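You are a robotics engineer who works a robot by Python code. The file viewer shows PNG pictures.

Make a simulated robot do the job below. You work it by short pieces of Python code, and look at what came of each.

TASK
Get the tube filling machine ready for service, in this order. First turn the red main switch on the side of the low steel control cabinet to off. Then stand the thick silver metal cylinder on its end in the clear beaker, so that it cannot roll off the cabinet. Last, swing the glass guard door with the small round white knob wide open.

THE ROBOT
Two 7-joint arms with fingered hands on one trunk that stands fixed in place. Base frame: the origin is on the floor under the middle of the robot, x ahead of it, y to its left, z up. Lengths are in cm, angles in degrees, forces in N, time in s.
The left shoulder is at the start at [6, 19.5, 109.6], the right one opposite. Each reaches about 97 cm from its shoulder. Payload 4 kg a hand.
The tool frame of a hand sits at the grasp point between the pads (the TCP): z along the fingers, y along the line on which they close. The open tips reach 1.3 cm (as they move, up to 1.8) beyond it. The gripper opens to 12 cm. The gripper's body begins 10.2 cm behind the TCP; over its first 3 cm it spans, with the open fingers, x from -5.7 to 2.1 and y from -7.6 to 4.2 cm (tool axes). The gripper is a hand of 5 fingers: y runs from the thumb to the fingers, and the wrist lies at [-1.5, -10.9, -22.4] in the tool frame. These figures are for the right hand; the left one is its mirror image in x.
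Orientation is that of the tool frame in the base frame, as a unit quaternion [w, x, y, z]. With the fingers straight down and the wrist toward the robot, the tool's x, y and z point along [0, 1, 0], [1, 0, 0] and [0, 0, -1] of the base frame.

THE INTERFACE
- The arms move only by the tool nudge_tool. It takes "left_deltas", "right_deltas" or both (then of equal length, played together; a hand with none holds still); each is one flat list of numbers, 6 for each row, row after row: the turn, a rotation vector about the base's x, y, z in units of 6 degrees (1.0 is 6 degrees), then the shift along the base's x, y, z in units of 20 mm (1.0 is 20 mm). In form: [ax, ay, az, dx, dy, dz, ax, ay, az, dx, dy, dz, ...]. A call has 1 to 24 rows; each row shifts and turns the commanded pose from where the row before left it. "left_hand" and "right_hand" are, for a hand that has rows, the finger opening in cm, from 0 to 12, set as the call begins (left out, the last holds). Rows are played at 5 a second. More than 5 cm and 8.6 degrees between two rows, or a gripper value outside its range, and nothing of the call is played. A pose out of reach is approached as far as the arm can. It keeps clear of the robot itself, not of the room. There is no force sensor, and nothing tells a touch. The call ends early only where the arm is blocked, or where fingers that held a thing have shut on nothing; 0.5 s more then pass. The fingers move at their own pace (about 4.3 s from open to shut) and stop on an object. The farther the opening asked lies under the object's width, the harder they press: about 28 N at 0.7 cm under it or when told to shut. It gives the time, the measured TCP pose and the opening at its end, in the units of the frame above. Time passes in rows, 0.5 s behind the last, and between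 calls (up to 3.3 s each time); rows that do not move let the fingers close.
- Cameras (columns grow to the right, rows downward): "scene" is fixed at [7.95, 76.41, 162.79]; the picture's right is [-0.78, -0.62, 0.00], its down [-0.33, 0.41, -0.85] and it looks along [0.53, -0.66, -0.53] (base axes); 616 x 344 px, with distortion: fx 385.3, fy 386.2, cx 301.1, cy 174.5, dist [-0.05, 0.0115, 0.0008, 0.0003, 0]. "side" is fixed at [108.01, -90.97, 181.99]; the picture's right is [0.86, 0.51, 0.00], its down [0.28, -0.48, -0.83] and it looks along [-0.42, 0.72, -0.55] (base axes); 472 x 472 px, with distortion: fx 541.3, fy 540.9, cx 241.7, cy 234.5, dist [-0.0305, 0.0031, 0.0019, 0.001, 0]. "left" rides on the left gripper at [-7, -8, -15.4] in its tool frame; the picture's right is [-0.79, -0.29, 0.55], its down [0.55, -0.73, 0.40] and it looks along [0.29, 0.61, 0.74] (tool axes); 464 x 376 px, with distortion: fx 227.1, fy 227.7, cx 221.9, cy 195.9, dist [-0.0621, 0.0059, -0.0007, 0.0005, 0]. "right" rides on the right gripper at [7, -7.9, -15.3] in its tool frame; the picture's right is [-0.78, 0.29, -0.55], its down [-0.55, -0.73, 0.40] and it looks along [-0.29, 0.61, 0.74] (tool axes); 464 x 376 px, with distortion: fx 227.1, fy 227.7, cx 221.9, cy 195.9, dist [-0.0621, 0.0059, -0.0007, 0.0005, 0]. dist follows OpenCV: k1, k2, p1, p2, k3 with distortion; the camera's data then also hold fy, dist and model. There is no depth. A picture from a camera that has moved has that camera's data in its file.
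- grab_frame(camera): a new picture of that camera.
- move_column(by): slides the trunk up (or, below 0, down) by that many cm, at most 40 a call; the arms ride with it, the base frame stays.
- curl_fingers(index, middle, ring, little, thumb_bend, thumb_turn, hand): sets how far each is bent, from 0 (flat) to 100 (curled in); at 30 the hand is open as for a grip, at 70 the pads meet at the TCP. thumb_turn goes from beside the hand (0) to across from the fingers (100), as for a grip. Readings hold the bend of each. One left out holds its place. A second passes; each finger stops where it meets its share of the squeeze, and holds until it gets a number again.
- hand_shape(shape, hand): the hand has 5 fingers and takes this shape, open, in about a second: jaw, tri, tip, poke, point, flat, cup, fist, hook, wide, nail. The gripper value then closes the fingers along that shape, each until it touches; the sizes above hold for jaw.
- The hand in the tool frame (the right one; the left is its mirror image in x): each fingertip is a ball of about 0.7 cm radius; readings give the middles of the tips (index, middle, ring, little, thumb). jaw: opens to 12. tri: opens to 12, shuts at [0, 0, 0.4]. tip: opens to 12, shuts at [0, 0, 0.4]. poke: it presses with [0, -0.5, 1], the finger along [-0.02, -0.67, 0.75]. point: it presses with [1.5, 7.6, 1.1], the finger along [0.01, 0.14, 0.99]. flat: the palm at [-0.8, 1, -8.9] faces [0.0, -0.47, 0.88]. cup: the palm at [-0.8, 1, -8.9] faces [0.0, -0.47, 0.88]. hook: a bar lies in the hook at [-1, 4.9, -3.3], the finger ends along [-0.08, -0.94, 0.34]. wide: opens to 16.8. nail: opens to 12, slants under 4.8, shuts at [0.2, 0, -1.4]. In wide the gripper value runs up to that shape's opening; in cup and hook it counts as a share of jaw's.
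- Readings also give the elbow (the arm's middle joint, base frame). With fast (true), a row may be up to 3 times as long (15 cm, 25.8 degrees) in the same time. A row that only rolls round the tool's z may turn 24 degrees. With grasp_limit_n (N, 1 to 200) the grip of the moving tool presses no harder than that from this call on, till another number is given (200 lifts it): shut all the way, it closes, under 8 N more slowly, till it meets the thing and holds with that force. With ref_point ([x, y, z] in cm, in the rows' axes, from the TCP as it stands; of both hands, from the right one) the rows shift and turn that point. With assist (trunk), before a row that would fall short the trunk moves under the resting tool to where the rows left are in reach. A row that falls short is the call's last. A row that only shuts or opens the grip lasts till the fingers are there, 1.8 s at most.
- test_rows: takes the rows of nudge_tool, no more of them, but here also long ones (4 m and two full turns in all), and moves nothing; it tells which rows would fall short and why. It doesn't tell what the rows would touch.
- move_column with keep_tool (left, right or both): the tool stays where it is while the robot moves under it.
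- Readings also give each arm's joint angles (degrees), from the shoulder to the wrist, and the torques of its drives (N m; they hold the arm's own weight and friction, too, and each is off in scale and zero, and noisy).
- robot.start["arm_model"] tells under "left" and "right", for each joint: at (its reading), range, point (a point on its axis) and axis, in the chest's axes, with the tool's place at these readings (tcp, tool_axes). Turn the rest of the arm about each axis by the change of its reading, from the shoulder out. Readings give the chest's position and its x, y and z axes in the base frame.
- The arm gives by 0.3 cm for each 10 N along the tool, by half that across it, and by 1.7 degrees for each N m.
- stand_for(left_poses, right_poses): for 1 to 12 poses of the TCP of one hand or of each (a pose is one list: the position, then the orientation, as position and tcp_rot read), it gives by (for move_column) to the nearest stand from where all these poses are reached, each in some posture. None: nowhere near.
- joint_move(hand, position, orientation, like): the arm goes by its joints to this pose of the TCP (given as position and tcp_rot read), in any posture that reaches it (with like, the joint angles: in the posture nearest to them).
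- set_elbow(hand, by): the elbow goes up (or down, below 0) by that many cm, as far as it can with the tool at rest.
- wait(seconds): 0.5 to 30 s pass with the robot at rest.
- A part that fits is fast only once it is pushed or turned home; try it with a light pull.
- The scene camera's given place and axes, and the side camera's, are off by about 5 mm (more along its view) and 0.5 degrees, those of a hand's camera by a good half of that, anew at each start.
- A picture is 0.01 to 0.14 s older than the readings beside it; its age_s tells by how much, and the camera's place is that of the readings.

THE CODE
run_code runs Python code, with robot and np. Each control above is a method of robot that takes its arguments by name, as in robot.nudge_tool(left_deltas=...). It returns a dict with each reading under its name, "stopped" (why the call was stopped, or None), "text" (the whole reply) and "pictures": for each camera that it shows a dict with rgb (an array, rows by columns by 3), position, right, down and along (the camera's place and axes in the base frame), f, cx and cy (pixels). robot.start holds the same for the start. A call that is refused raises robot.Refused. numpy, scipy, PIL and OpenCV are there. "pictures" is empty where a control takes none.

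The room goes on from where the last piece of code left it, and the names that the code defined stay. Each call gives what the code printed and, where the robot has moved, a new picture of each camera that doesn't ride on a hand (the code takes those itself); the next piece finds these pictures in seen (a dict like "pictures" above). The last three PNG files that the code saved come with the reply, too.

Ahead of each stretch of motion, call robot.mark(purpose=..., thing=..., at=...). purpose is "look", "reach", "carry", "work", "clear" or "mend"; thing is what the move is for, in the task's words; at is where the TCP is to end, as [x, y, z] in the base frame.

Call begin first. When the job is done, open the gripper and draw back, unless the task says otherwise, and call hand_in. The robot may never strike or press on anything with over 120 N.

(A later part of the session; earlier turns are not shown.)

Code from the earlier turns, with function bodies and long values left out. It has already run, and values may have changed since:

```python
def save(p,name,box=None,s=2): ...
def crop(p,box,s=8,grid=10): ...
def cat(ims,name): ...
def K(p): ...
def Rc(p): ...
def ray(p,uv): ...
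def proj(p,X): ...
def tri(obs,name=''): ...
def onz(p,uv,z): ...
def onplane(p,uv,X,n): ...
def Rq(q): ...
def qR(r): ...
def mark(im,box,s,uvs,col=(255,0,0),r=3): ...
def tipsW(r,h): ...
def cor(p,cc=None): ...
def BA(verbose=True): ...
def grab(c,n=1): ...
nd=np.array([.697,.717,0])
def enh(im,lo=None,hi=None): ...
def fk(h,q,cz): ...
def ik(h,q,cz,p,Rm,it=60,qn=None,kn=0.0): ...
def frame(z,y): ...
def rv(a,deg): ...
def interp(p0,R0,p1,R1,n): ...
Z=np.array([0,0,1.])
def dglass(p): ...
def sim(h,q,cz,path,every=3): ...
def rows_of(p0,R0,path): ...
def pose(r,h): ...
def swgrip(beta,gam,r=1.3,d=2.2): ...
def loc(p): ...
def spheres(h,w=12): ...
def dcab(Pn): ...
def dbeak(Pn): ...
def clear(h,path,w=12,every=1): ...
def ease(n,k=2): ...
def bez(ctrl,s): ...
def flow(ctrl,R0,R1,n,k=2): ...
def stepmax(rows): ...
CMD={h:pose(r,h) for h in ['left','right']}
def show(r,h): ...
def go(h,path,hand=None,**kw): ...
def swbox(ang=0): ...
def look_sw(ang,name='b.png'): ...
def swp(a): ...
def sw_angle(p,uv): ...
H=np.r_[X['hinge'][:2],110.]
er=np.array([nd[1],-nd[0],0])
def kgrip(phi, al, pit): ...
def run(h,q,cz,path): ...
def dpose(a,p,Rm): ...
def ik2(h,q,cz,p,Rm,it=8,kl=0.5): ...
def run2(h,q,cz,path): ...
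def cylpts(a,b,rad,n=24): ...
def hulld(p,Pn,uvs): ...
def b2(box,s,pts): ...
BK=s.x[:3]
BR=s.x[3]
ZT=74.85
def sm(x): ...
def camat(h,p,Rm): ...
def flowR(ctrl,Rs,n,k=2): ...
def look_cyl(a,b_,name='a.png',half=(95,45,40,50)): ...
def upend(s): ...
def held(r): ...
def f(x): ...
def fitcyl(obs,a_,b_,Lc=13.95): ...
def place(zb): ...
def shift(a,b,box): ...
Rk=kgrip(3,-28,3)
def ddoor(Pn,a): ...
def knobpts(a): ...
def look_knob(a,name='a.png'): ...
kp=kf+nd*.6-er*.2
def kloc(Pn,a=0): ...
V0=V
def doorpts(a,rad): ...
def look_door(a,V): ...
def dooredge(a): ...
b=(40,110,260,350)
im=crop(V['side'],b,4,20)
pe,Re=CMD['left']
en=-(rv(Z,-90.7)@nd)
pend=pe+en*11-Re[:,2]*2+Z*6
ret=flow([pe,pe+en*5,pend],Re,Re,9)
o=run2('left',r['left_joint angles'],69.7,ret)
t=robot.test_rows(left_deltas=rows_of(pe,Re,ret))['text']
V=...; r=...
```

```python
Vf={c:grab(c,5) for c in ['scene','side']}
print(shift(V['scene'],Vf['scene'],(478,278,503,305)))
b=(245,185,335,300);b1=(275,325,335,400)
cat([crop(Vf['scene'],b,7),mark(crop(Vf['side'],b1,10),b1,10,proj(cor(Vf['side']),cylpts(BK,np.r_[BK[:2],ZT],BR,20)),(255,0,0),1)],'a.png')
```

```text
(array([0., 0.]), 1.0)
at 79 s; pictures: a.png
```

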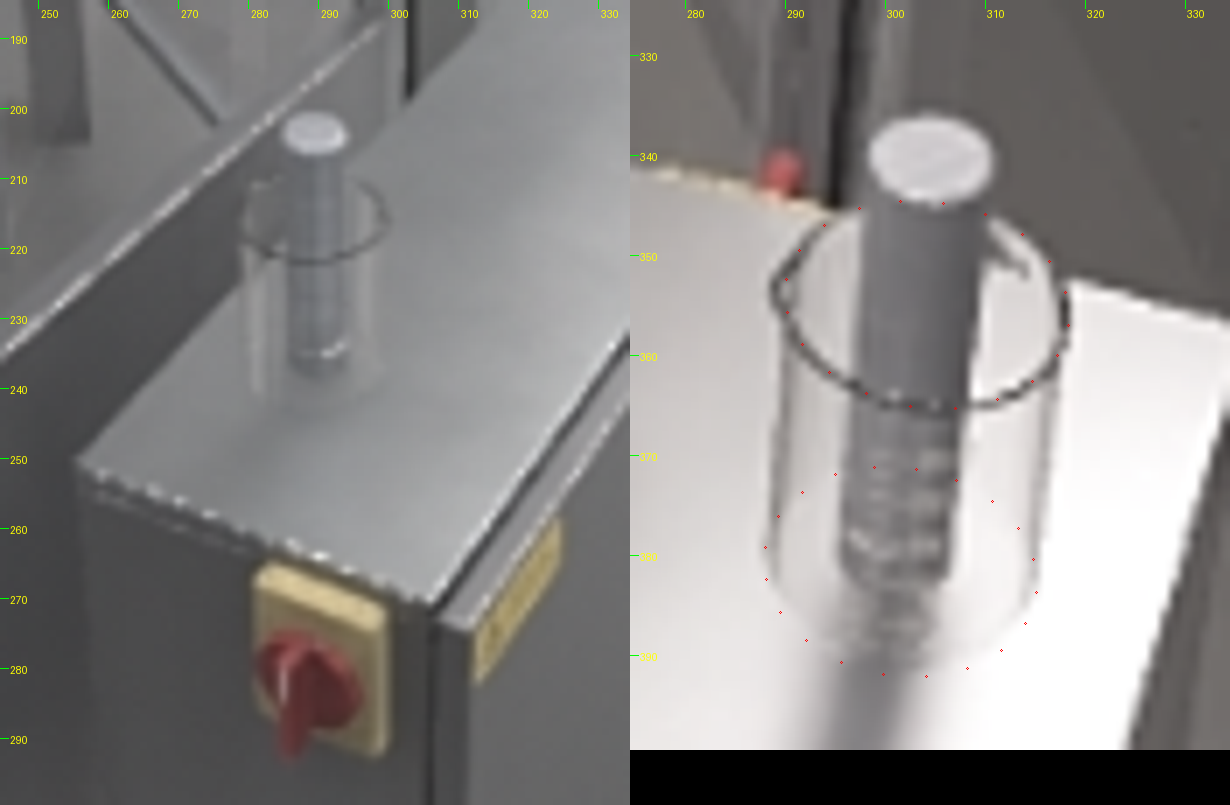

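Request:
hand_in()

```text
Handed in.
```

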